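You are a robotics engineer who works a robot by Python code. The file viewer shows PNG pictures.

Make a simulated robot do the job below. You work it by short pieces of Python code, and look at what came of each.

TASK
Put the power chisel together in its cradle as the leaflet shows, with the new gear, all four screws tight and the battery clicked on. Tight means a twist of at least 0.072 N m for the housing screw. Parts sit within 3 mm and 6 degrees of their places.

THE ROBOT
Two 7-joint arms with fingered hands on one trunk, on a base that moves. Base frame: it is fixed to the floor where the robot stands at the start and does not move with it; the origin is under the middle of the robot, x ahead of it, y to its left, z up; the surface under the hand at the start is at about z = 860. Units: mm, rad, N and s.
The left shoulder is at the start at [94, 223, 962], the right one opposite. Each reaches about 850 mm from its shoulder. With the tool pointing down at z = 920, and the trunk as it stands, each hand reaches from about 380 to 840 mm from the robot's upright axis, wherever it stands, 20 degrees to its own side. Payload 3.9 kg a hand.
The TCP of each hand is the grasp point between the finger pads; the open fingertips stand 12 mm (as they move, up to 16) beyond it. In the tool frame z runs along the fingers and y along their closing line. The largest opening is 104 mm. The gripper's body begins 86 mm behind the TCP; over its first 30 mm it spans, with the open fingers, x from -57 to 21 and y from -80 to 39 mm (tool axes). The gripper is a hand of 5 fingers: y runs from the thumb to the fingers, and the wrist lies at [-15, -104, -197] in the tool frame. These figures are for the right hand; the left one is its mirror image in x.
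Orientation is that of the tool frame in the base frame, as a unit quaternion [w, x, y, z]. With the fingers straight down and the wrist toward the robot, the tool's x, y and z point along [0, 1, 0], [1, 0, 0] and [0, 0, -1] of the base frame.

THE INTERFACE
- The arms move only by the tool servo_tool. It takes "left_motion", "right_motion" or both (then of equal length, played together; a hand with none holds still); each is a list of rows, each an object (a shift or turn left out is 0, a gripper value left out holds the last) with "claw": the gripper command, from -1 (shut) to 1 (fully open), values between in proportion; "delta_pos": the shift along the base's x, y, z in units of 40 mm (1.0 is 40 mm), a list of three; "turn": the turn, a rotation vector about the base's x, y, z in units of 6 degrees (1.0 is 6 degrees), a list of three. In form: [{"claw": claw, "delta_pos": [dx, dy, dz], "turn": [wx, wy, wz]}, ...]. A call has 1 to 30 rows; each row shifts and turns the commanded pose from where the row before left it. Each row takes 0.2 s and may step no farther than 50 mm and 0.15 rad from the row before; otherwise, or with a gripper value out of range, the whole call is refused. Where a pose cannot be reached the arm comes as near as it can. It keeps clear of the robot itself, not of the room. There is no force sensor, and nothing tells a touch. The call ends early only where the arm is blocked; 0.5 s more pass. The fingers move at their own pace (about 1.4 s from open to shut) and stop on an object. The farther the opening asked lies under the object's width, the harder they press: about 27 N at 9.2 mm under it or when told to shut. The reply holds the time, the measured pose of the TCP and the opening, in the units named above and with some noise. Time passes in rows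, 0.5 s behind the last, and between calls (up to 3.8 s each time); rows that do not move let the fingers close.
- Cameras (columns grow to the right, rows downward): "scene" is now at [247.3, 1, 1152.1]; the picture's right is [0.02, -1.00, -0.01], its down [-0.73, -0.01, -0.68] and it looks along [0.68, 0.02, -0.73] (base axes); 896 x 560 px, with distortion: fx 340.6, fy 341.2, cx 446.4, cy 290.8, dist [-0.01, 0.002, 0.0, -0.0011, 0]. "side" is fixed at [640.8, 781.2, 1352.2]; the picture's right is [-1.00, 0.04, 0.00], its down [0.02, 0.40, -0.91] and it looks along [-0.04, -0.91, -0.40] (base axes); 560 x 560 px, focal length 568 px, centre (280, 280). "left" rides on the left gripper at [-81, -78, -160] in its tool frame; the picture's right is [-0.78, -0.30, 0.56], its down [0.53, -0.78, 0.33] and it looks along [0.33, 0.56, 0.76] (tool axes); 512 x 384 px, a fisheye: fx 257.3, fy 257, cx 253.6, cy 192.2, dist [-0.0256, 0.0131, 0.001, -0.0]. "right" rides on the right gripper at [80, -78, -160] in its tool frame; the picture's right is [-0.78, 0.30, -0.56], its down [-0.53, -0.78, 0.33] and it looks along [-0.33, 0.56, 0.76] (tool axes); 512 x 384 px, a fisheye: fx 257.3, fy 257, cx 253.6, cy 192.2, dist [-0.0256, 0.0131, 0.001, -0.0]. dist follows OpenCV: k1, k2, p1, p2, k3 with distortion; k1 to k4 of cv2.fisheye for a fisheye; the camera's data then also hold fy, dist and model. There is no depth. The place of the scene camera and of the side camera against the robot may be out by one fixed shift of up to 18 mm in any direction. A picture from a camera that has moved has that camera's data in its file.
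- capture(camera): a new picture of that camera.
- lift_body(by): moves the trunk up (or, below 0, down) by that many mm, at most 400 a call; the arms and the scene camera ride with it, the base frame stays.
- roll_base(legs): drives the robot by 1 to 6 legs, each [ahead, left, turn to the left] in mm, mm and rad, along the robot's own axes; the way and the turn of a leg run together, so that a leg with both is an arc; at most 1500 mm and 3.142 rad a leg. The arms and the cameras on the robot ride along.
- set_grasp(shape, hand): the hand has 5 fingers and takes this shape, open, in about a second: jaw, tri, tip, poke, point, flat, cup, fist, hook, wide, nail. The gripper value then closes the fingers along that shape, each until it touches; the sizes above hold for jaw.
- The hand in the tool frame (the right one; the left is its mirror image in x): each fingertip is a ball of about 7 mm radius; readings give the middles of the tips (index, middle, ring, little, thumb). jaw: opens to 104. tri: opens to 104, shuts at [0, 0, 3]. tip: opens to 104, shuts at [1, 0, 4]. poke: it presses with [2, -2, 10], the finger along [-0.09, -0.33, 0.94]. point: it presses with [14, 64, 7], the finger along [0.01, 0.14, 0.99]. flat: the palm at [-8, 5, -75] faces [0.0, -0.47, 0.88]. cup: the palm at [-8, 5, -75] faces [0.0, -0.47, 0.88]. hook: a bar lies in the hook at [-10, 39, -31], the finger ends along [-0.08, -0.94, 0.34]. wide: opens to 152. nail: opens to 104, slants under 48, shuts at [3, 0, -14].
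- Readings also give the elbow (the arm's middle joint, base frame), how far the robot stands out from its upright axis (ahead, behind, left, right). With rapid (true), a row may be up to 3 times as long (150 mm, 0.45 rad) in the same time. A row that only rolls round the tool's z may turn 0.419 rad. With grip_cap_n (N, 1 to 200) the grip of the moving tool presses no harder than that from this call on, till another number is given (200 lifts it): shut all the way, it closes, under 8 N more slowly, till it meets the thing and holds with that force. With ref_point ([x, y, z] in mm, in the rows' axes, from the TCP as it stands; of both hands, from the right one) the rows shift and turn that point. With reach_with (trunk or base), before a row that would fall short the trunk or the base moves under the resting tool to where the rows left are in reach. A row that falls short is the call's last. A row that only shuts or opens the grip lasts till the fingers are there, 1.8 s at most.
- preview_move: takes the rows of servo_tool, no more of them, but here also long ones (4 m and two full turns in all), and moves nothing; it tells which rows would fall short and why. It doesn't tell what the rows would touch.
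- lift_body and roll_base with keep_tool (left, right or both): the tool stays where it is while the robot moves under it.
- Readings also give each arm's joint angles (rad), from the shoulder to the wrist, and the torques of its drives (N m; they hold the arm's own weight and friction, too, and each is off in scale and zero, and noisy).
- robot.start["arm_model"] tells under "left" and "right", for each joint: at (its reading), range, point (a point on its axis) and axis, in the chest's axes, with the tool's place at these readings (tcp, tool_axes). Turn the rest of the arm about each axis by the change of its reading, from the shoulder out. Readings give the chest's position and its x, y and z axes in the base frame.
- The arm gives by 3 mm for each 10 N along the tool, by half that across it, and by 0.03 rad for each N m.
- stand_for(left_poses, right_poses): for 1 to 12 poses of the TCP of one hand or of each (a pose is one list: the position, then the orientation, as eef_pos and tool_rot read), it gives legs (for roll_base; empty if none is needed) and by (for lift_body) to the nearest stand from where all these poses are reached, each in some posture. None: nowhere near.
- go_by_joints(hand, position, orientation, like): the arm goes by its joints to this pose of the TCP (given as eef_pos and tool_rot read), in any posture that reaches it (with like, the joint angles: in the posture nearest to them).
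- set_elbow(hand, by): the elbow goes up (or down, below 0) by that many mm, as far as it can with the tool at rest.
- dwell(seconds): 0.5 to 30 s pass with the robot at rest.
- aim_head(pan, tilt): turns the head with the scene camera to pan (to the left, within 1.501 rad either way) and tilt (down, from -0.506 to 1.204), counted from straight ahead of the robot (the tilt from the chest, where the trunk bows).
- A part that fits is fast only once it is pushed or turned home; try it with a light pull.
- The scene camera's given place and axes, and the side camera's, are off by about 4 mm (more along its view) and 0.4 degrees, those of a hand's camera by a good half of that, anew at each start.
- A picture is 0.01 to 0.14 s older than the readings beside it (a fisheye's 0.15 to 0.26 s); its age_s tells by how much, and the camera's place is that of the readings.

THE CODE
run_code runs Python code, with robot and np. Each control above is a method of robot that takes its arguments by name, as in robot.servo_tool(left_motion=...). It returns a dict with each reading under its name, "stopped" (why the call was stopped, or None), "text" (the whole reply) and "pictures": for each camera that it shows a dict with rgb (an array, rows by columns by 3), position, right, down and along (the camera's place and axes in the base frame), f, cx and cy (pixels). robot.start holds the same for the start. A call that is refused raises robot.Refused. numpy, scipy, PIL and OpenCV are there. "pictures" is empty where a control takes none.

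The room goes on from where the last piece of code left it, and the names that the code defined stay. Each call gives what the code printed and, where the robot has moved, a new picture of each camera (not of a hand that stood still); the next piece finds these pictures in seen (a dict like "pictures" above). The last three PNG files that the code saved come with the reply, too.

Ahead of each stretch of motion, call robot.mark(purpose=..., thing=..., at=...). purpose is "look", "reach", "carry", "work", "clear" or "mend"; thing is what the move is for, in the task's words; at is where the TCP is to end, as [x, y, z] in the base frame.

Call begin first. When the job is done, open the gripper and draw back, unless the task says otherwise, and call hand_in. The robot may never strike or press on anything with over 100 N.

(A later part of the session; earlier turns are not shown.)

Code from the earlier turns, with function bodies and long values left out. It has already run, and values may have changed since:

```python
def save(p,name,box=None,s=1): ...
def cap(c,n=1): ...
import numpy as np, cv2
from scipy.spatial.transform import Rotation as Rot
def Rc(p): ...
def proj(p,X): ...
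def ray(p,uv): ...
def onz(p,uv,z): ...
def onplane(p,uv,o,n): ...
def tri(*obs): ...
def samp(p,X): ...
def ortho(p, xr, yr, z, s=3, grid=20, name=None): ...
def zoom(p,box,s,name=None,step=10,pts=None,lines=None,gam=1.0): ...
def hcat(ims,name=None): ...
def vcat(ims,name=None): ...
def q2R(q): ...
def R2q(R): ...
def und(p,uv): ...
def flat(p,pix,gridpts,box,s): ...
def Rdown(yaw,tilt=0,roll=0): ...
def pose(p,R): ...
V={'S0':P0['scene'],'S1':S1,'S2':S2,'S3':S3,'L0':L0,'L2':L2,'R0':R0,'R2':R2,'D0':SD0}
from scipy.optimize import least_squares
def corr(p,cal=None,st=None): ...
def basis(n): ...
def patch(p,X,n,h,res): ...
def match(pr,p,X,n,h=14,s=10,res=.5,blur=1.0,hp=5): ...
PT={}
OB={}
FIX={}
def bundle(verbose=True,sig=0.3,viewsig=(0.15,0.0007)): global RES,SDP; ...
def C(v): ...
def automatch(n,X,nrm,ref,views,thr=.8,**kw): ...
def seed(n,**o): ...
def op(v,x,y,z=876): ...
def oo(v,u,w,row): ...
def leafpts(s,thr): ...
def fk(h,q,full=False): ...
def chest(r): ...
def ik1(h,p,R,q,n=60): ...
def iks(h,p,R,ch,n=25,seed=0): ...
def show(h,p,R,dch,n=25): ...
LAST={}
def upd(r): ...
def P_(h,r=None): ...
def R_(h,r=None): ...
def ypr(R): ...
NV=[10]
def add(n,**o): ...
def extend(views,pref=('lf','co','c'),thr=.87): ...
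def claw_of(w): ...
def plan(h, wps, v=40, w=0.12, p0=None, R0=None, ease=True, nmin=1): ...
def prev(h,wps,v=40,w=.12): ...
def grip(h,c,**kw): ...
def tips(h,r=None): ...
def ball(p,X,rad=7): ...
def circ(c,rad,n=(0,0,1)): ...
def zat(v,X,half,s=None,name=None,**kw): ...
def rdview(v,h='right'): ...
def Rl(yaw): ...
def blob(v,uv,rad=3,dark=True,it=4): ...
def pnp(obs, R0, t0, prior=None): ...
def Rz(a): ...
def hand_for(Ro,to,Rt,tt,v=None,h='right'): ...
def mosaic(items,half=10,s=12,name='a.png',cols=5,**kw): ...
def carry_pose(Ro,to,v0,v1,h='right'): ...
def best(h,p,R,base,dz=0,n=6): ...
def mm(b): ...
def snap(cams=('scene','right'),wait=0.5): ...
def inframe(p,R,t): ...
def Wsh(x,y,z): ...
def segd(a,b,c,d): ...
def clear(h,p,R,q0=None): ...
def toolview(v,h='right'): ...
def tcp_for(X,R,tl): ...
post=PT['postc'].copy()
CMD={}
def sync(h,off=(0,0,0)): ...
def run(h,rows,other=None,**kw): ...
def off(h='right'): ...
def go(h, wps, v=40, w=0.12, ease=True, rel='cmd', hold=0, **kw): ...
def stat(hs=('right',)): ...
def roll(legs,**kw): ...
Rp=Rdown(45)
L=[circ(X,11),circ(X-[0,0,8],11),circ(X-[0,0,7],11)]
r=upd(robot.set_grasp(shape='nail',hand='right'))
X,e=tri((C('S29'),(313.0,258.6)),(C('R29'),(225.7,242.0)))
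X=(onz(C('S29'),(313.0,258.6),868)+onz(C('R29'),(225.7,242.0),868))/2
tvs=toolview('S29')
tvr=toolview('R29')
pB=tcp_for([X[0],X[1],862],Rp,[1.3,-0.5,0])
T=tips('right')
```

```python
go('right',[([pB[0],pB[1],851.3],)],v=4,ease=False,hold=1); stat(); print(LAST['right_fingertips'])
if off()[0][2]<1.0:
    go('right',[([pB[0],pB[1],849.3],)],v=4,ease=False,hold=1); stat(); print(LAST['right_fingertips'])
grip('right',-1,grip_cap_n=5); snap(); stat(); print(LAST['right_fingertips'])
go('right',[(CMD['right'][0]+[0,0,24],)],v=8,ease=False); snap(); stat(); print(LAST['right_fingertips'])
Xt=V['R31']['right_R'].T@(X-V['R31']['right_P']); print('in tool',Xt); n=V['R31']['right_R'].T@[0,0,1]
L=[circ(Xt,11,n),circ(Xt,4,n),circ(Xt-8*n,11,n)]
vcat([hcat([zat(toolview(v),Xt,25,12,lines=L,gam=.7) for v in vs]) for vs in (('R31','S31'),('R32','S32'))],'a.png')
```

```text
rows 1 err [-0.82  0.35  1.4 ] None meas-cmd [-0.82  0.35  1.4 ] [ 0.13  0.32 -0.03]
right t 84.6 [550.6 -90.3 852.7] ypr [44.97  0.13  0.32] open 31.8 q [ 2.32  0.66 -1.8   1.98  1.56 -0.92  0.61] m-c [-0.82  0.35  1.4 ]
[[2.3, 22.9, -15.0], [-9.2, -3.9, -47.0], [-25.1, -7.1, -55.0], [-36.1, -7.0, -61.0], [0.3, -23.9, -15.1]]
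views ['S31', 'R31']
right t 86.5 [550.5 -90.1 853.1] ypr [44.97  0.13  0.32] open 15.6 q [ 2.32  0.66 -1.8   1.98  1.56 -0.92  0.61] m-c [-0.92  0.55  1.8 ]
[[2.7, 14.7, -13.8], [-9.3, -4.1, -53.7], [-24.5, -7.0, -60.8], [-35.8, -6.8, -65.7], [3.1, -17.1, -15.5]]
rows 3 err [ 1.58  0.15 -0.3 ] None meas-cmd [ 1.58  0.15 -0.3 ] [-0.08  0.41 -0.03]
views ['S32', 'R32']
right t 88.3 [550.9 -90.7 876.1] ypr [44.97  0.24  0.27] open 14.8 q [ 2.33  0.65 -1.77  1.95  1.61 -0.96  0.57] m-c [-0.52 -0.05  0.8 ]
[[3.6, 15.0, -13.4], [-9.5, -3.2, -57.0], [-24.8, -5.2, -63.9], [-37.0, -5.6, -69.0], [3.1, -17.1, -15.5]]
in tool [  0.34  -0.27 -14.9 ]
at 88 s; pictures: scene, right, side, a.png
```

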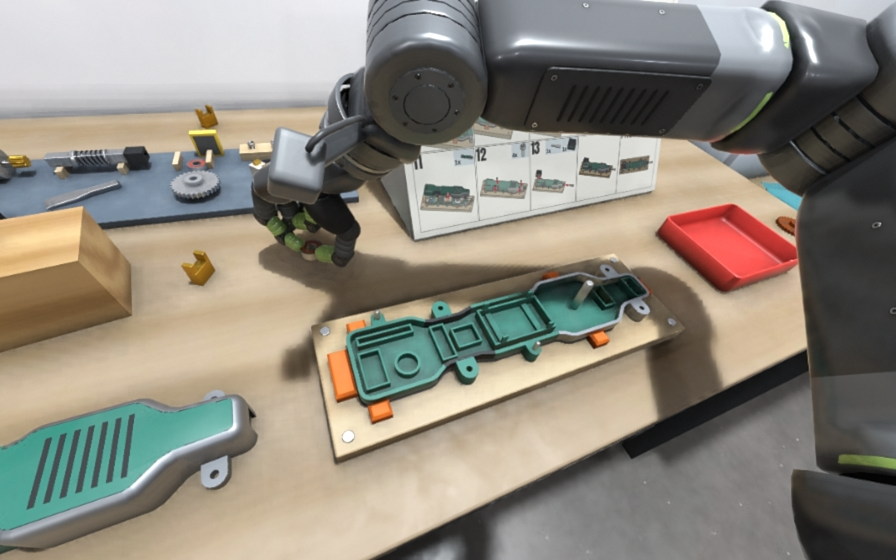

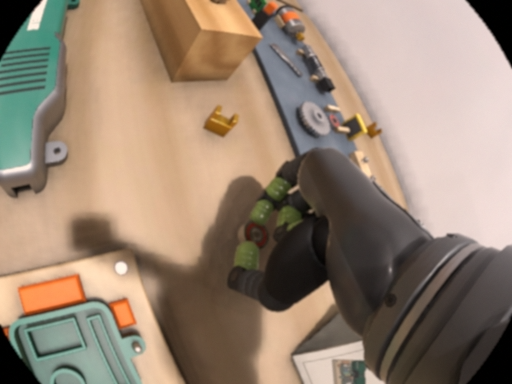

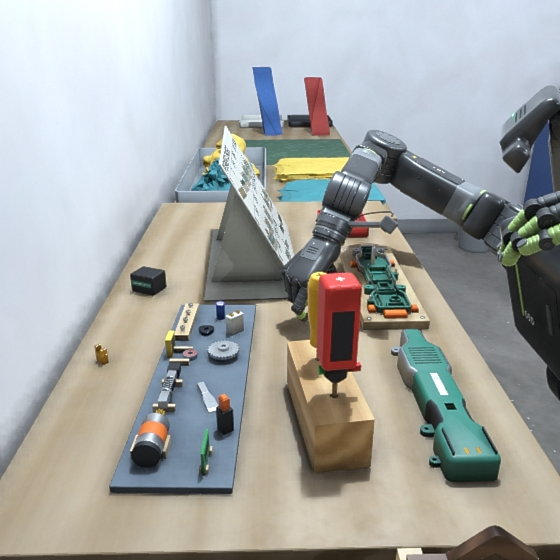

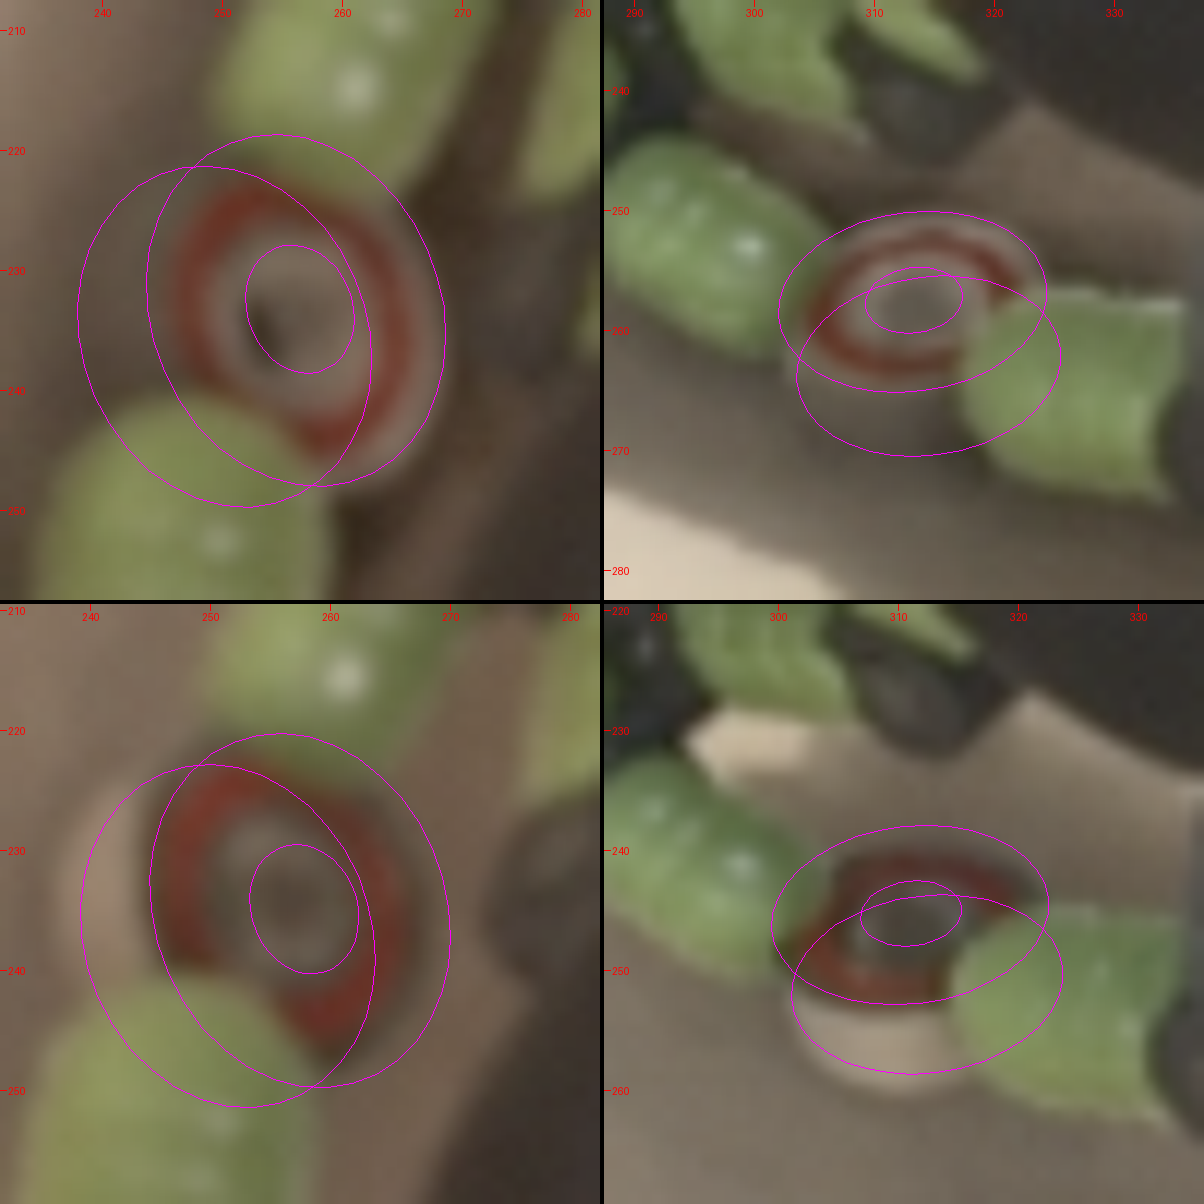

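```python
from scipy.optimize import minimize
def rays(p,UV):
    return np.array([ray(p,uv) for uv in UV])
def ringfit(views,X0,n0=(0,0,1),rin=6.3,rout=9.2,half=16,fixn=False,show=None,free_r=False):
    D=[]
    for p in views:
        c=np.round(proj(p,X0)).astype(int); U,Vv=np.meshgrid(np.arange(c[0]-half,c[0]+half+1),np.arange(c[1]-half,c[1]+half+1))
        rgb=p['rgb'][Vv,U].astype(float)+2; lr=np.log(rgb[...,0]/rgb[...,1]); lb=np.log(rgb[...,1]/rgb[...,2])
        red=lr-lb*0.8; green=(lr<0.0)&(lb>0.2)
        ok=~cv2.dilate(green.astype(np.uint8),np.ones((3,3))).astype(bool)
        D.append((p,rays(p,np.stack([U,Vv],-1).reshape(-1,2)),red,ok,U.shape))
    def nrm(x): return Rot.from_rotvec([x[3]/50,x[4]/50,0]).apply(n0)
    def res(x):
        X=X0+x[:3]; n=nrm(x); out=[]; ri,ro=(rin+x[5],rout+x[6]) if free_r else (rin,rout)
        for p,d,red,ok,sh in D:
            t=((X-p['position'])@n)/(d@n); r=np.linalg.norm(p['position']+d*t[:,None]-X,axis=1).reshape(sh)
            m=1/(1+np.exp(-(r-ri)*4))/(1+np.exp((r-ro)*4)); m=cv2.GaussianBlur(m,(0,0),1.0 if p['model']=='fisheye' else .6)
            A=np.stack([m[ok],np.ones(ok.sum())],1); k=np.linalg.lstsq(A,red[ok],rcond=None)[0]; out.append(A@k-red[ok])
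        return np.r_[np.concatenate(out),x[3:5]*(10 if fixn else 1e-3),x[5:]*1e-3]
    s=least_squares(res,np.zeros(7),diff_step=None,x_scale=1.0)
    X=X0+s.x[:3]; n=nrm(s.x)
    if free_r: print('radii',rin+s.x[5],rout+s.x[6])
    if show: hcat([zat(p,X,22,13,lines=[circ(X,11,n),circ(X,4,n),circ(X-8*n,11,n)],gam=.7) for p in views],show)
    return X,n
print(ringfit([C('R26'),C('S26')],np.array([556.3,-90.7,868]),free_r=True))
print(ringfit([C('R29'),C('S29')],X,free_r=True))
print('31',ringfit([toolview('R31'),toolview('S31')],Xt,(0,0,-1)))
Xr,nr=ringfit([toolview('R32'),toolview('S32')],Xt,(0,0,-1),show='a.png'); print('32',Xr,nr)
```

```text
radii 5.930997186108211 9.05686579526307
(array([555.53, -90.91, 868.82]), array([-0.  ,  0.01,  1.  ]))
radii 5.645122957973799 9.432553494824822
(array([550.03, -90.24, 868.19]), array([0.03, 0.  , 1.  ]))
31 (array([ -0.39,   0.12, -13.56]), array([ 0.11,  0.26, -0.96]))
32 [  0.78   0.64 -13.15] [ 0.09  0.29 -0.95]
at 88 s; pictures: a.png
```

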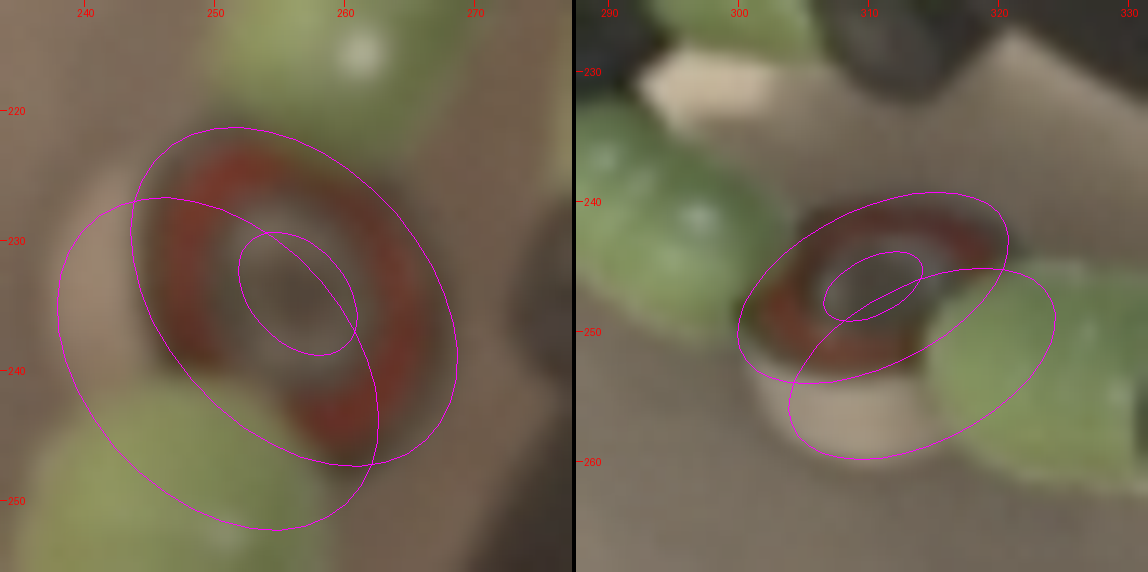

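```python
def greenmask(p):
    rgb=p['rgb'].astype(float)+2; lr=np.log(rgb[...,0]/rgb[...,1]); lb=np.log(rgb[...,1]/rgb[...,2])
    return (lr<(0.06 if p['cam']=='right' else -0.03))&(lb>(0.25 if p['cam']=='right' else 0.25))
for v,pts in [('R32',[(250,246),(256,218),(257,235),(241,233),(248,233),(240,215)]),('S32',[(320,252),(295,243),(311,246),(307,256),(307,251)])]:
    for u,w in pts:
        c=V[v]['rgb'][w,u].astype(float)+2; print(v,(u,w),c,np.log(c[0]/c[1]).round(2),np.log(c[1]/c[2]).round(2))
def ringfit(views,X0,n0=(0,0,1),rin=5.8,rout=9.25,half=16,fixn=False,show=None,dil=4):
    D=[]
    for p in views:
        c=np.round(proj(p,X0)).astype(int); U,Vv=np.meshgrid(np.arange(c[0]-half,c[0]+half+1),np.arange(c[1]-half,c[1]+half+1))
        rgb=p['rgb'][Vv,U].astype(float)+2; red=np.log(rgb[...,0]/rgb[...,1])-.8*np.log(rgb[...,1]/rgb[...,2])
        k=dil+1 if p['cam']=='right' else dil-1
        ok=~cv2.dilate(greenmask(p).astype(np.uint8),cv2.getStructuringElement(cv2.MORPH_ELLIPSE,(k,k))).astype(bool)[Vv,U]
        D.append((p,rays(p,np.stack([U,Vv],-1).reshape(-1,2)),red,ok,U.shape))
    def nrm(x): return Rot.from_rotvec([x[3]/50,x[4]/50,0]).apply(n0)
    def res(x):
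        X=X0+x[:3]; n=nrm(x); out=[]
        for p,d,red,ok,sh in D:
            t=((X-p['position'])@n)/(d@n); r=np.linalg.norm(p['position']+d*t[:,None]-X,axis=1).reshape(sh)
            m=1/(1+np.exp(-(r-rin)*4))/(1+np.exp((r-rout)*4)); m=cv2.GaussianBlur(m,(0,0),1.0 if p['model']=='fisheye' else .6)
            A=np.stack([m[ok],np.ones(ok.sum())],1); k=np.linalg.lstsq(A,red[ok],rcond=None)[0]; out.append(A@k-red[ok])
        return np.r_[np.concatenate(out),x[3:5]*(10 if fixn else 1e-3)]
    s=least_squares(res,np.zeros(5),loss='soft_l1',f_scale=.05)
    X=X0+s.x[:3]; n=nrm(s.x)
    if show: hcat([zat(p,X,22,13,lines=[circ(X,11,n),circ(X,4,n),circ(X-8*n,11,n)],gam=.7) for p in views],show)
    return X,n
print('31',ringfit([toolview('R31'),toolview('S31')],Xt,(0,0,-1),show='b.png'))
Xr,nr=ringfit([toolview('R32'),toolview('S32')],Xt,(0,0,-1),show='a.png'); print('32',Xr,nr)
```

```text
R32 (250, 246) [ 95. 102.  54.] -0.07 0.64
R32 (256, 218) [ 94. 101.  57.] -0.07 0.57
R32 (257, 235) [54. 42. 33.] 0.25 0.24
R32 (241, 233) [126. 102.  79.] 0.21 0.26
R32 (248, 233) [71. 33. 24.] 0.77 0.32
R32 (240, 215) [94. 75. 59.] 0.23 0.24
S32 (320, 252) [ 92. 109.  61.] -0.17 0.58
S32 (295, 243) [ 98. 116.  73.] -0.17 0.46
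S32 (311, 246) [45. 40. 33.] 0.12 0.19
S32 (307, 256) [137. 121. 100.] 0.12 0.19
S32 (307, 251) [79. 47. 36.] 0.52 0.27
31 (array([  0.21,  -0.79, -14.42]), array([ 0.01, -0.01, -1.  ]))
32 [  1.46  -0.19 -14.17] [-0.01  0.04 -1.  ]
at 88 s; pictures: b.png, a.png
```

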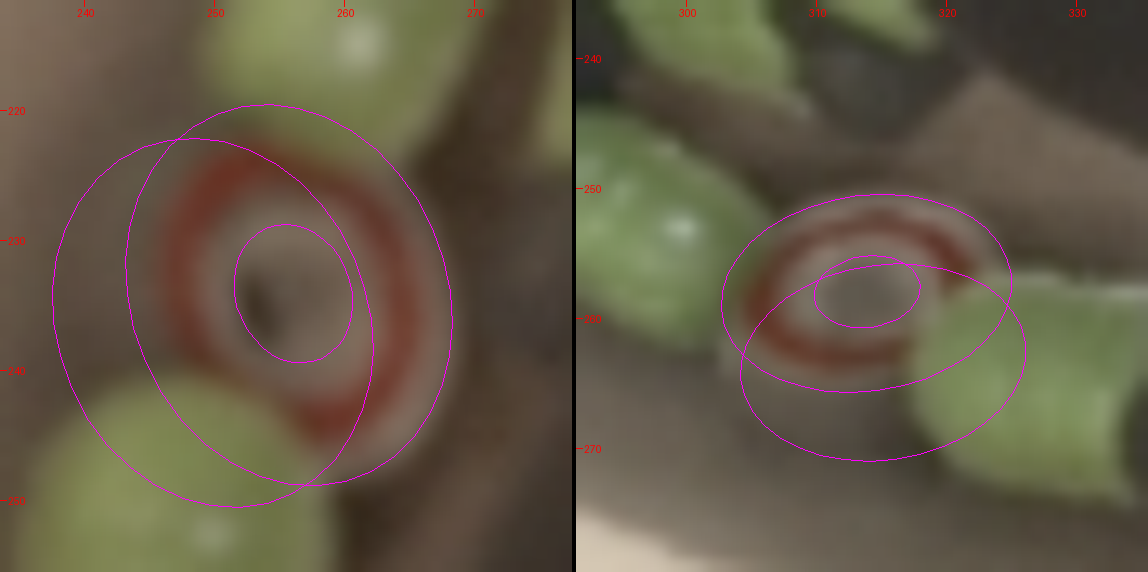

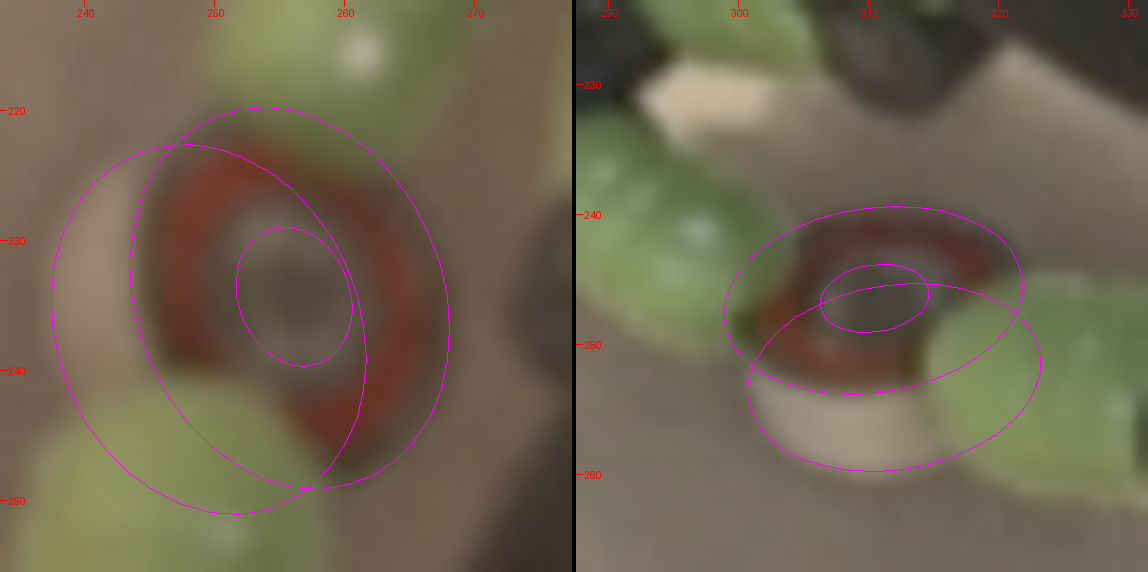

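```python
robot.mark(purpose="carry",thing="first bearing",at=[402,-319,895])
pp=tcp_for(post+[0,0,14],Rp,Xr)
go('right',[([530,-120,915],Rp),([425,-290,930],),(pp,)],v=[20,32,12]); snap(); stat(); print(LAST['right_fingertips'])
Xr,nr=ringfit([toolview('R33'),toolview('S33')],Xr,(0,0,-1),show='a.png'); print(Xr,nr)
Xw=P_('right')+R_('right')@Xr; nw=R_('right')@nr; print('ring',Xw,nw,'bottom-post',Xw-8*nw-post)
hcat([zat(v,post+[0,0,5],30,10,lines=[circ(post,2.5),circ(post-[0,0,37.5],3.5)],gam=.7) for v in ('R33','S33')],'b.png')
```

```text
rows 14 err [-1.4  -0.2  -0.52] [ 0.03  0.36 -0.03] meas-cmd [-1.4  -0.2  -0.52] [ 0.03  0.36 -0.03]
views ['S33', 'R33']
right t 92.3 [ 403.  -320.3  918.2] ypr [44.97  0.24  0.27] open 14.8 q [ 2.56  1.54 -1.61  2.3   2.   -1.38  0.08] m-c [-0.6   0.1  -0.42]
[[4.1, 14.5, -13.7], [-9.5, -3.2, -57.0], [-24.8, -5.2, -63.9], [-37.0, -5.6, -69.0], [3.1, -17.1, -15.5]]
[ -0.63  -0.91 -13.66] [ 0.02  0.05 -1.  ]
ring [ 402.89 -321.39  931.86] [0.03 0.05 1.  ] bottom-post [ 0.23 -2.33  5.08]
at 92 s; pictures: scene, right, side, a.png, b.png
```

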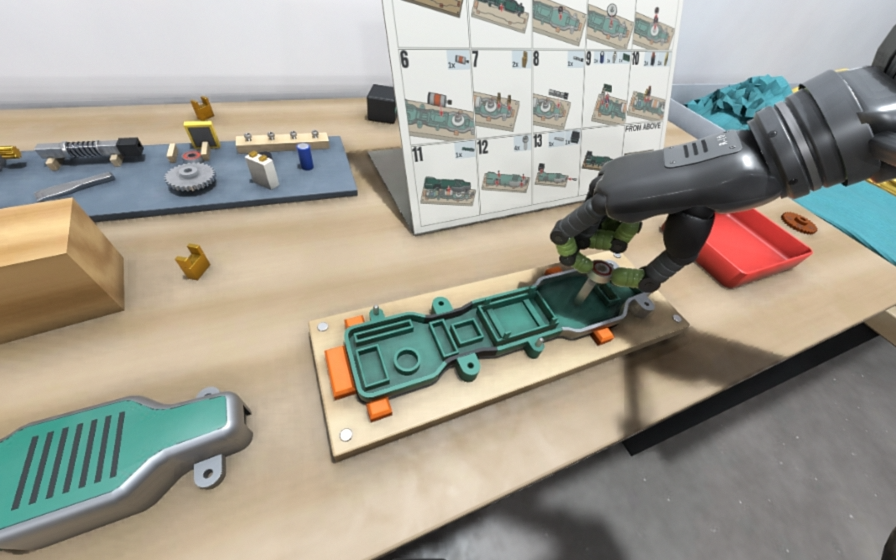

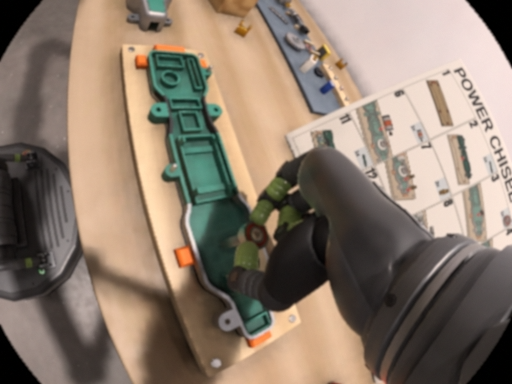

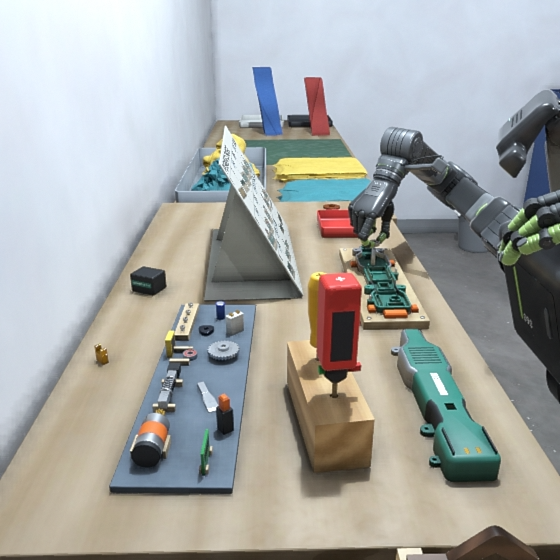

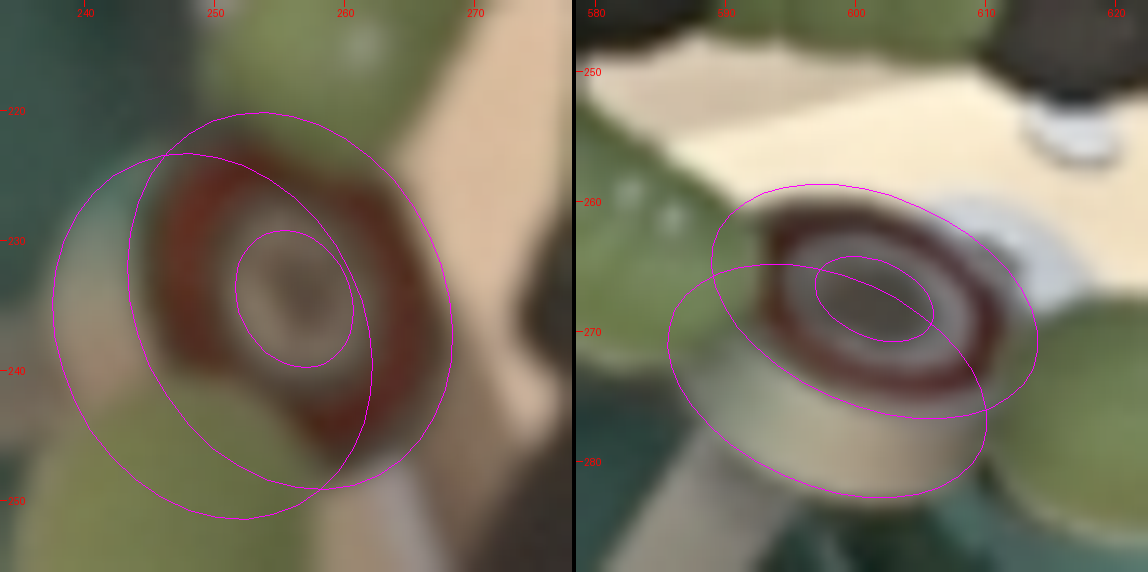

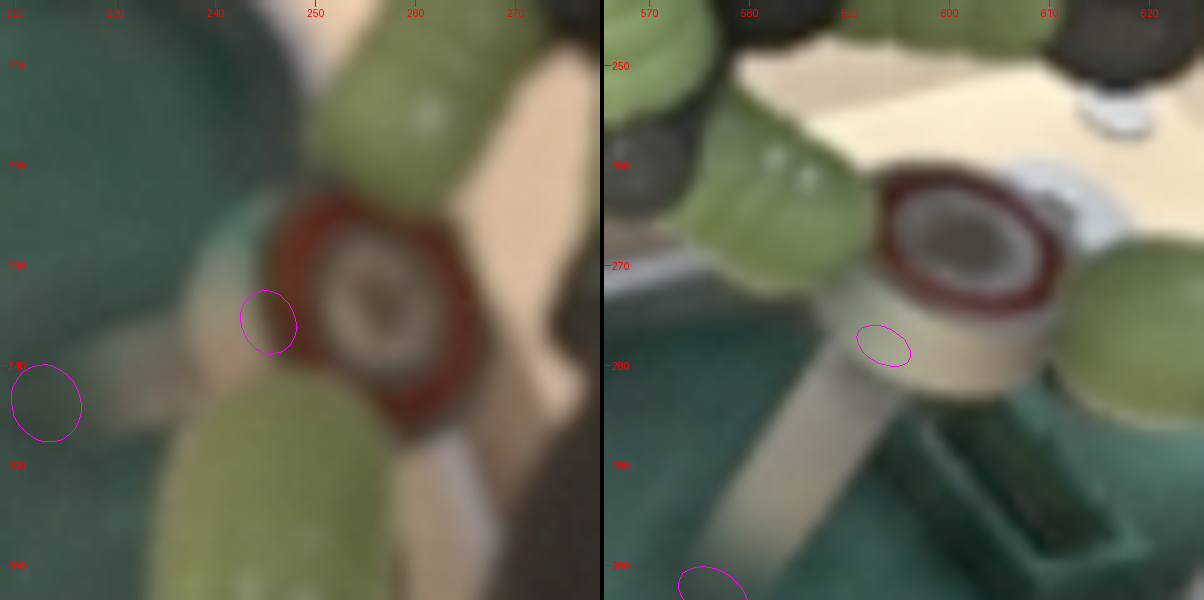

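```python
for v in V:
    if v[0]=='R' and 'right_P' in V[v]:
        p=V[v]; R=p['right_R']; print(v,R.T@(p['position']-p['right_P']),(R.T@p['along']*100),(R.T@p['right']*100))
for i in range(3):
    r=robot.preview_move(right_motion=[{'delta_pos':[0,0,0]}]); print(r.keys())
    break
```

```text
R10 [  79.71  -80.14 -158.36] [-33.6   55.71  75.94] [-77.49  29.48 -55.91]
R11 [  83.05  -79.79 -160.01] [-33.26  55.85  75.99] [-77.52  29.7  -55.76]
R12 [  79.58  -78.46 -161.13] [-33.4   55.6   76.12] [-77.65  29.55 -55.66]
R13 [  80.86  -79.24 -159.26] [-33.32  55.82  75.98] [-77.66  29.44 -55.69]
R14 [  82.43  -76.26 -158.68] [-33.47  55.67  76.03] [-77.44  29.72 -55.85]
R15 [  82.07  -76.97 -159.26] [-33.55  55.37  76.21] [-77.52  29.74 -55.72]
R16 [  81.77  -76.63 -159.76] [-33.44  55.55  76.12] [-77.5   29.75 -55.76]
R17 [  79.41  -78.1  -159.91] [-33.44  55.5   76.17] [-77.77  29.41 -55.57]
R19 [  79.23  -78.34 -160.01] [-33.27  55.57  76.18] [-77.78  29.5  -55.49]
R20 [  81.1   -78.93 -159.4 ] [-33.32  55.36  76.32] [-77.65  29.81 -55.51]
R21 [  79.12  -77.96 -160.98] [-33.4   55.37  76.29] [-77.67  29.69 -55.55]
R22 [  80.71  -78.22 -159.95] [-33.56  55.5   76.11] [-77.58  29.54 -55.75]
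R23 [  78.8   -78.71 -158.53] [-33.51  55.57  76.08] [-77.54  29.62 -55.78]
R24 [  78.83  -78.3  -159.47] [-33.52  55.59  76.07] [-77.5   29.64 -55.81]
R25 [  80.97  -79.92 -159.38] [-33.32  55.81  76.  ] [-77.59  29.56 -55.73]
R26 [  79.93  -80.35 -159.93] [-33.36  55.6   76.13] [-77.54  29.74 -55.69]
R27 [  80.51  -80.78 -159.75] [-33.17  55.7   76.14] [-77.68  29.67 -55.55]
R28 [  81.69  -79.73 -159.35] [-33.27  55.7   76.1 ] [-77.6   29.69 -55.65]
R29 [  80.92  -79.78 -158.74] [-33.4   55.52  76.17] [-77.65  29.59 -55.62]
R30 [  81.4   -79.54 -158.18] [-33.56  55.52  76.1 ] [-77.52  29.63 -55.78]
R31 [  80.19  -79.6  -160.18] [-33.46  55.74  75.99] [-77.48  29.62 -55.85]
R32 [  81.12  -78.13 -159.29] [-33.47  55.58  76.1 ] [-77.5   29.7  -55.77]
R33 [  79.21  -79.19 -159.3 ] [-33.39  55.68  76.06] [-77.59  29.57 -55.71]
dict_keys(['stopped', 'text', 'every row is in reach', 'right fingertips at the last pose, as now bent (base frame)', 'pictures'])
at 92 s; pictures: scene, side
```

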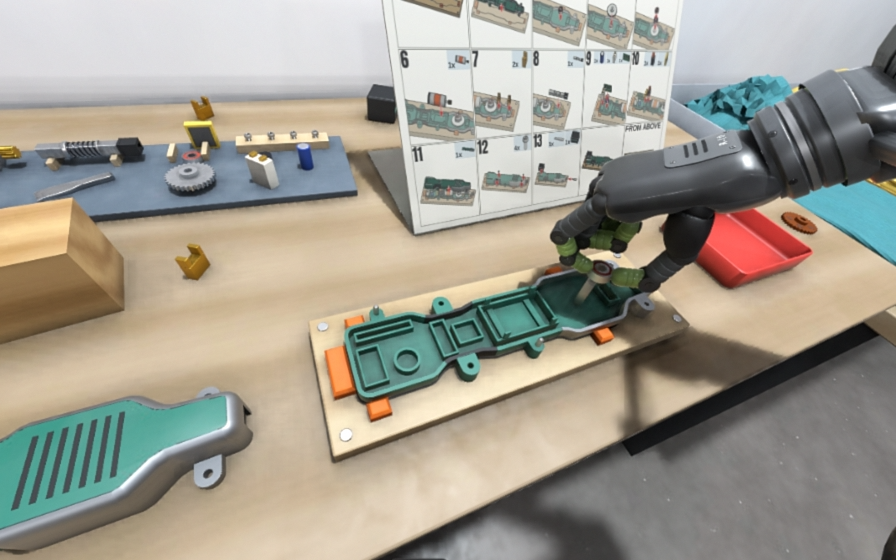

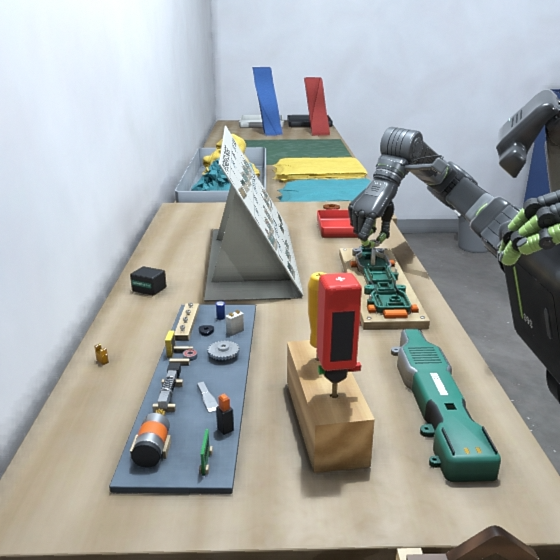

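```python
CAMT={}; CAMR={}
for h,k in (('right','R'),('left','L')):
    vs=[p for v,p in V.items() if v[0]==k and h+'_P' in p]
    CAMR[h]=Rot.from_matrix([p[h+'_R'].T@Rc(p).T for p in vs]).mean().as_matrix()
    print(h,np.mean([p[h+'_R'].T@(p['position']-p[h+'_P']) for p in vs],0),len(vs),CAMR[h].T*100)
CAMT={'right':np.array([80.4,-78.5,-159.7]),'left':np.array([-80.6,-78.4,-159.8])}
def cam2tcp(p,h):
    U,_,Vt=np.linalg.svd(Rc(p).T); R=U@Vt@CAMR[h].T
    return p['position']-R@CAMT[h],R
for v in list(V):
    if v[0] in 'RL' and 'right_P' in V[v]:
        h={'R':'right','L':'left'}[v[0]]; P,R=cam2tcp(V[v],h)
        for k in 'SRLD':
            if k+v[1:] in V: V[k+v[1:]][h+'_P']=P; V[k+v[1:]][h+'_R']=R
TP={}
def upd(r):
    LAST.clear(); LAST.update(r); TP.clear()
    if r.get('stopped'): print('STOPPED:',r['stopped'])
    return r
def _tp(h):
    if h not in TP: TP[h]=cam2tcp(robot.capture(camera=h)['pictures'][h],h)
    return TP[h]
def P_(h,r=None): return np.array(r[h+'_eef_pos'],float) if r else _tp(h)[0].copy()
def R_(h,r=None): return q2R(r[h+'_tool_rot']) if r else _tp(h)[1].copy()
def snap(cams=('scene','right'),wait=0.5):
    if wait: upd(robot.dwell(seconds=wait))
    k=NV[0]; NV[0]+=1; out=[]
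    for c in cams:
        p=dict(robot.capture(camera=c)['pictures'][c]); p['cam']=c; p['st']=0; p['rd']={a:b for a,b in LAST.items() if a not in('pictures','text')}
        for h in ('left','right'): p[h+'_P']=P_(h); p[h+'_R']=R_(h)
        nm={'scene':'S','left':'L','right':'R','side':'D'}[c]+str(k); V[nm]=p; out.append(nm)
    print('views',out); return out
for n in list(FIX): FIX.pop(n)
for k in [k for k in OB if k[0].startswith('t10')]: del OB[k]
add('bB2',R26=proj(C('R26'),np.array([555.53,-90.91,868.82])),S26=proj(C('S26'),np.array([555.53,-90.91,868.82])))
bundle(sig=.2)
for n in ['postc','cA','cD','matFR','bA','gear','bB2']: print(n,PT[n],SDP[n])
print('32',ringfit([toolview('R32'),toolview('S32')],Xt,(0,0,-1)))
Xr,nr=ringfit([toolview('R33'),toolview('S33')],Xr,(0,0,-1)); print('33',Xr,nr)
post=PT['postc'].copy(); Xw=P_('right')+R_('right')@Xr; nw=R_('right')@nr; print('ring',Xw,nw,'bottom-post',Xw-8*nw-post, off())
for v in range(26,34): print(v,V['R%d'%v]['right_P'],ypr(V['R%d'%v]['right_R']))
```

```text
right [  80.55  -78.83 -159.51] 23 [[-77.59  29.62 -55.7 ]
 [-53.52 -77.66  33.24]
 [-33.41  55.6   76.11]]
left [ -80.52  -78.24 -159.94] 5 [[-77.67 -29.63  55.58]
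 [ 53.46 -77.67  33.3 ]
 [ 33.3   55.58  76.17]]
scene [-1.63 -2.35  0.27] [-0.17 -0.01  0.1 ] sd [0.25 0.34 0.27] [0.03 0.02 0.02]
left [ 2.02  0.1  -0.66] [ 0.17 -0.22 -0.02] sd [0.58 0.46 0.63] [0.05 0.05 0.03]
right [ 2.72 -0.38 -4.89] [0.01 0.02 0.04] sd [0.55 0.35 0.59] [0.04 0.04 0.03]
side [-4.   12.47 -3.22] [ 0.08  0.02 -0.03] sd [4.7  4.87 5.52] [0.27 0.27 0.22]
shift [  3.37   1.62 -11.14] [0.32 0.28 0.94]
{}
{'D0': (2, 0.01), 'L0': (14, 0.07), 'L10': (47, 0.1), 'L2': (90, 0.09), 'R0': (52, 0.14), 'R10': (4, 0.17), 'R11': (4, 0.09), 'R14': (1, 0.1), 'R15': (3, 0.09), 'R16': (2, 0.02), 'R19': (35, 0.11), 'R2': (43, 0.14), 'R21': (20, 0.08), 'R26': (1, 0.02), 'S0': (55, 0.06), 'S1': (76, 0.08), 'S10': (49, 0.09), 'S14': (21, 0.09), 'S15': (21, 0.05), 'S16': (1, 0.04), 'S19': (32, 0.12), 'S2': (115, 0.16), 'S20': (44, 0.1), 'S21': (28, 0.04), 'S26': (1, 0.02), 'S3': (83, 0.09)}
postc [ 402.41 -319.66  919.56] [0.25 0.2  0.88]
cA [453.94 -84.03 879.08] [0.22 0.21 0.84]
cD [ 353.83 -415.6   879.23] [0.18 0.18 0.86]
matFR [ 651.33 -162.13  869.86] [0.32 0.24 0.77]
bA [753.89  17.48 878.66] [0.36 0.28 0.78]
gear [701.35  15.86 889.43] [0.29 0.26 0.77]
bB2 [555.78 -91.1  869.37] [1.25 0.26 1.75]
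32 (array([  0.39,  -0.38, -14.9 ]), array([-0.01,  0.04, -1.  ]))
33 [  0.36  -0.56 -14.78] [ 0.02  0.05 -1.  ]
ring [ 402.87 -321.65  932.64] [0.03 0.05 1.  ] bottom-post [ 0.25 -2.4   5.09] (array([-0.17, -1.08, -0.77]), array([ 0.08,  0.33, -0.03]))
26 [553.58 -90.78 888.1 ] [45.04  0.05 -0.26]
27 [554.73 -92.45 873.02] [45.04  0.08 -0.16]
28 [556.29 -93.35 894.22] [45.04 -0.06 -0.31]
29 [555.27 -93.22 891.42] [44.92  0.06 -0.21]
30 [550.41 -91.05 852.64] [44.94  0.29  0.19]
31 [550.18 -90.93 853.79] [45.02  0.05  0.24]
32 [550.71 -90.05 875.74] [45.01  0.27  0.21]
33 [ 403.44 -321.48  917.85] [44.97  0.18  0.29]
at 92 s; pictures: none, as the robot has not moved
```

```python
T=V['R10']['right_P']+np.array(V['R10']['rd']['right_fingertips'])@V['R10']['right_R'].T
for n,i,o in [('t10i',0,dict(S10=(413.1,165.2),R10=(259.9,176.6))),('t10t',4,dict(S10=(499.7,161.3))),('t10m',1,dict(R10=(273.5,187.0))),('t10r',2,dict(R10=(289.8,195.9)))]:
    FIX[n]=T[i]
    for v,uv in o.items(): OB[(n,v)]=np.array(uv)
bundle(sig=.2)
for n in ['postc','cA','cD','matFR','bA','gear','bB2']: print(n,PT[n],SDP[n])
Xr,nr=ringfit([toolview('R33'),toolview('S33')],Xr,(0,0,-1)); print('33',Xr,nr)
post=PT['postc'].copy(); Xw=P_('right')+R_('right')@Xr; nw=R_('right')@nr; print('ring',Xw,nw,'bottom-post',Xw-8*nw-post)
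def align(a,b):
    a=np.array(a,float)/np.linalg.norm(a); b=np.array(b,float)/np.linalg.norm(b); c=np.cross(a,b); s=np.linalg.norm(c)
    return Rot.from_rotvec(c/max(s,1e-9)*np.arctan2(s,a@b)).as_matrix()
Rn=align(nw*[.7,.7,1],[0,0,1])@R_('right'); Xb=Xr-8*nr
pp=tcp_for(post+[0,0,2],Rn,Xb)
go('right',[(pp,Rn)],v=2,w=.03,ease=False,rel='meas',hold=2); 
print('bottom-post',P_('right')+R_('right')@Xb-post)
```

```text
scene [-1.7  -2.38  0.27] [-0.18  0.    0.09] sd [0.25 0.34 0.26] [0.03 0.02 0.02]
left [3.24 0.42 0.42] [ 0.16 -0.21 -0.03] sd [0.32 0.35 0.26] [0.05 0.05 0.03]
right [ 1.95  0.63 -3.76] [0.   0.01 0.01] sd [0.24 0.22 0.21] [0.04 0.04 0.03]
side [-4.   13.61 -2.35] [ 0.09  0.02 -0.03] sd [4.7  4.83 5.5 ] [0.27 0.27 0.22]
shift [  3.35   1.17 -12.8 ] [0.32 0.28 0.47]
{}
{'D0': (2, 0.01), 'L0': (14, 0.08), 'L10': (47, 0.1), 'L2': (90, 0.09), 'R0': (52, 0.14), 'R10': (7, 0.25), 'R11': (4, 0.09), 'R14': (1, 0.59), 'R15': (3, 0.08), 'R16': (2, 0.02), 'R19': (35, 0.12), 'R2': (43, 0.15), 'R21': (20, 0.08), 'R26': (1, 0.04), 'S0': (55, 0.06), 'S1': (76, 0.08), 'S10': (51, 0.09), 'S14': (21, 0.09), 'S15': (21, 0.05), 'S16': (1, 0.05), 'S19': (32, 0.12), 'S2': (115, 0.17), 'S20': (44, 0.1), 'S21': (28, 0.04), 'S26': (1, 0.04), 'S3': (83, 0.09)}
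postc [ 402.45 -319.98  917.92] [0.25 0.2  0.42]
cA [453.97 -84.33 877.55] [0.23 0.22 0.33]
cD [ 353.87 -415.91  877.57] [0.18 0.17 0.32]
matFR [ 650.85 -162.51  868.69] [0.29 0.24 0.31]
bA [753.23  16.83 877.58] [0.33 0.24 0.39]
gear [700.78  15.21 888.32] [0.26 0.23 0.34]
bB2 [555.52 -91.53 868.14] [1.24 0.25 1.64]
33 [ -0.05  -0.82 -13.04] [ 0.02  0.05 -1.  ]
ring [ 402.97 -322.12  930.89] [0.02 0.05 1.  ] bottom-post [ 0.32 -2.55  4.99]
rows 3 err [-0.49  1.31  1.35] [ 0.2  -0.05 -0.01] meas-cmd [-0.66  0.22  0.57] [ 0.28  0.28 -0.02]
bottom-post [-0.5   1.29  3.34]
at 94 s; pictures: scene, side
```

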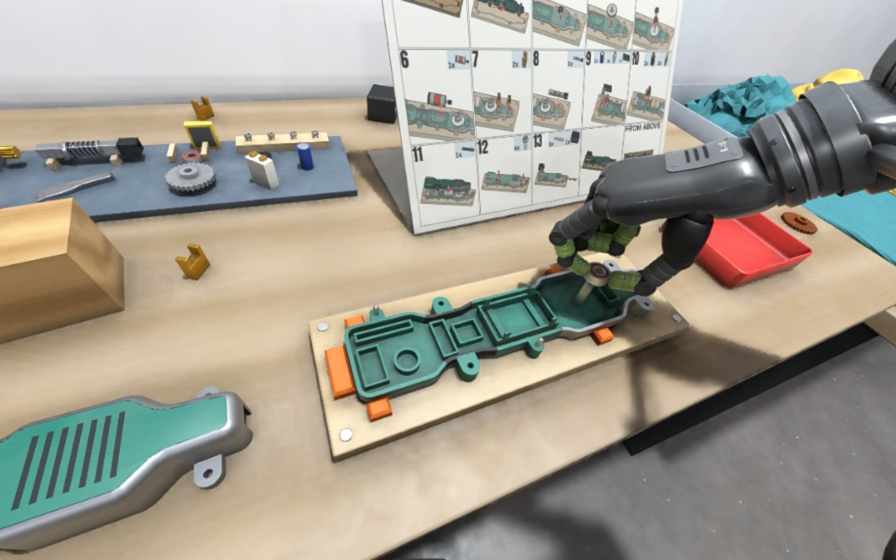

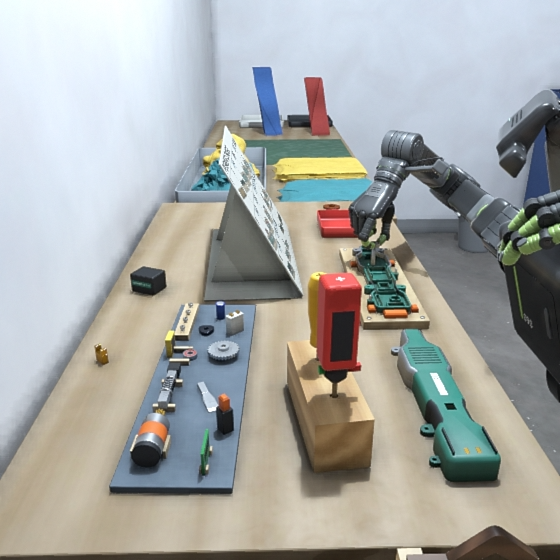

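```python
def nudge(d,h='right',n=1,hold=1,turn=None):
    rows=[{'delta_pos':[float(x)/40/n for x in d]} for i in range(n)]
    if turn is not None:
        for row in rows: row['turn']=[float(x)/6/n for x in turn]
    return run(h,rows+[{'delta_pos':[0,0,0]} for i in range(hold)])
def epos(Xb,tgt,h='right'): return P_(h)+R_(h)@np.array(Xb)-tgt
e=epos(Xb,post); nudge([-e[0]*.8,-e[1]*.8,-2.8]); e=epos(Xb,post); print(e,off())
if np.hypot(e[0],e[1])<1.0:
    nudge([-e[0]*.8,-e[1]*.8,-4],n=2); e=epos(Xb,post); print(e,off())
snap(); stat()
print(ringfit([toolview('R34'),toolview('S34')],Xr,(0,0,-1),show='a.png'))
```

```text
[-0.65  0.27  0.41] (array([-1.23,  0.24,  0.44]), array([ 0.32,  0.45, -0.04]))
[-0.24 -0.16 -4.11] (array([-1.33,  0.02, -0.08]), array([ 0.25,  0.4 , -0.  ]))
views ['S34', 'R34']
right t 95.2 [ 402.9  -318.9   908.91] ypr [44.96 -2.07  1.19] open 14.8 q [ 2.54  1.58 -1.62  2.33  2.   -1.33  0.06] m-c [-1.39  0.02  0.02]
(array([  0.17,  -0.46, -13.94]), array([ 0.01,  0.04, -1.  ]))
at 95 s; pictures: scene, right, side, a.png
```

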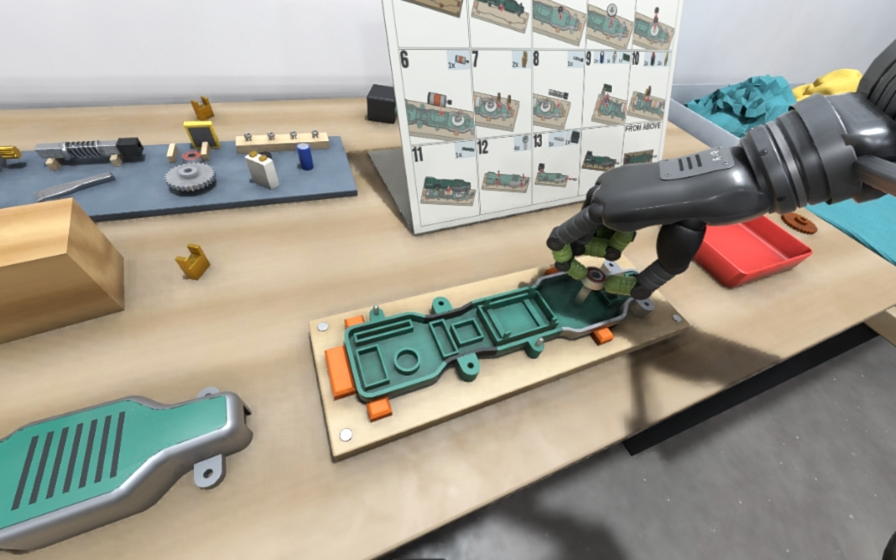

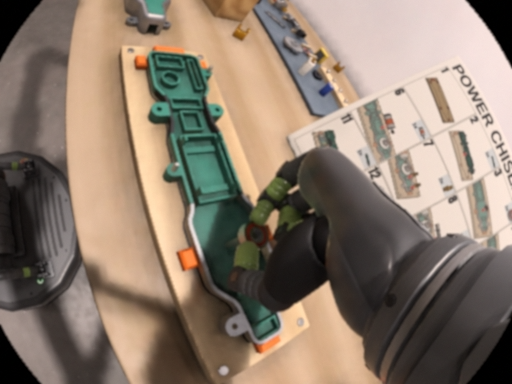

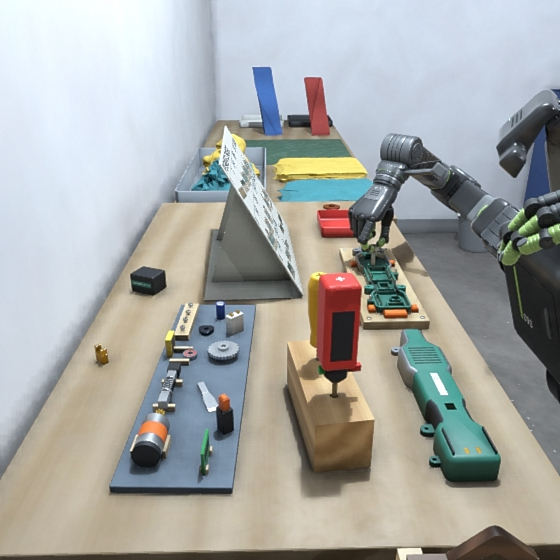

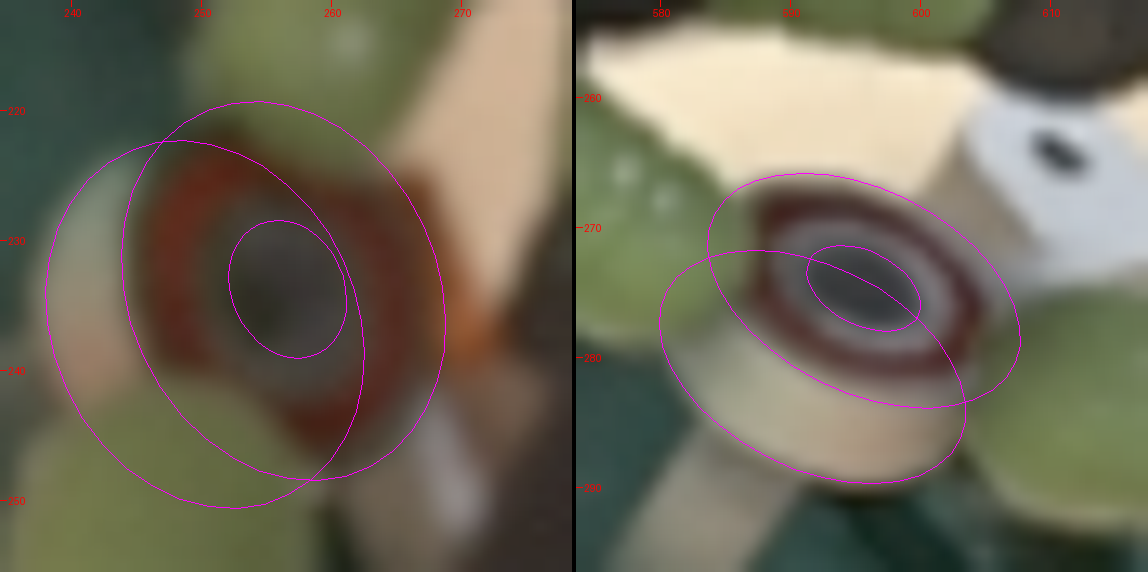

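```python
nudge([0.1,0,-11],n=3); print(epos(Xb,post),off())
robot.mark(purpose="clear",thing="first bearing",at=[415,-300,945])
grip('right',claw_of(30))
go('right',[(CMD['right'][0]+[0,0,30],None),([430,-285,945],Rdown(45))],v=[12,25]); snap(); stat()
X=post*[1,1,0]+[0,0,889]
print(ringfit([C('R35'),C('S35')],X,show='a.png',fixn=True))
```

```text
[  0.18  -0.1  -16.15] (array([-1.  ,  0.07, -1.12]), array([0.17, 0.32, 0.02]))
rows 6 err [-1.32 -0.46 -1.54] [0.23 0.53 0.12] meas-cmd [-1.32 -0.46 -1.54] [0.23 0.53 0.12]
views ['S35', 'R35']
right t 100.1 [ 428.34 -285.33  943.81] ypr [45.14  0.17  0.55] open 28.6 q [ 2.52  1.36 -1.57  2.23  1.99 -1.34  0.18] m-c [-1.66 -0.33 -1.19]
(array([ 401.68, -319.18,  889.57]), array([-0.,  0.,  1.]))
at 100 s; pictures: scene, right, side, a.png
```

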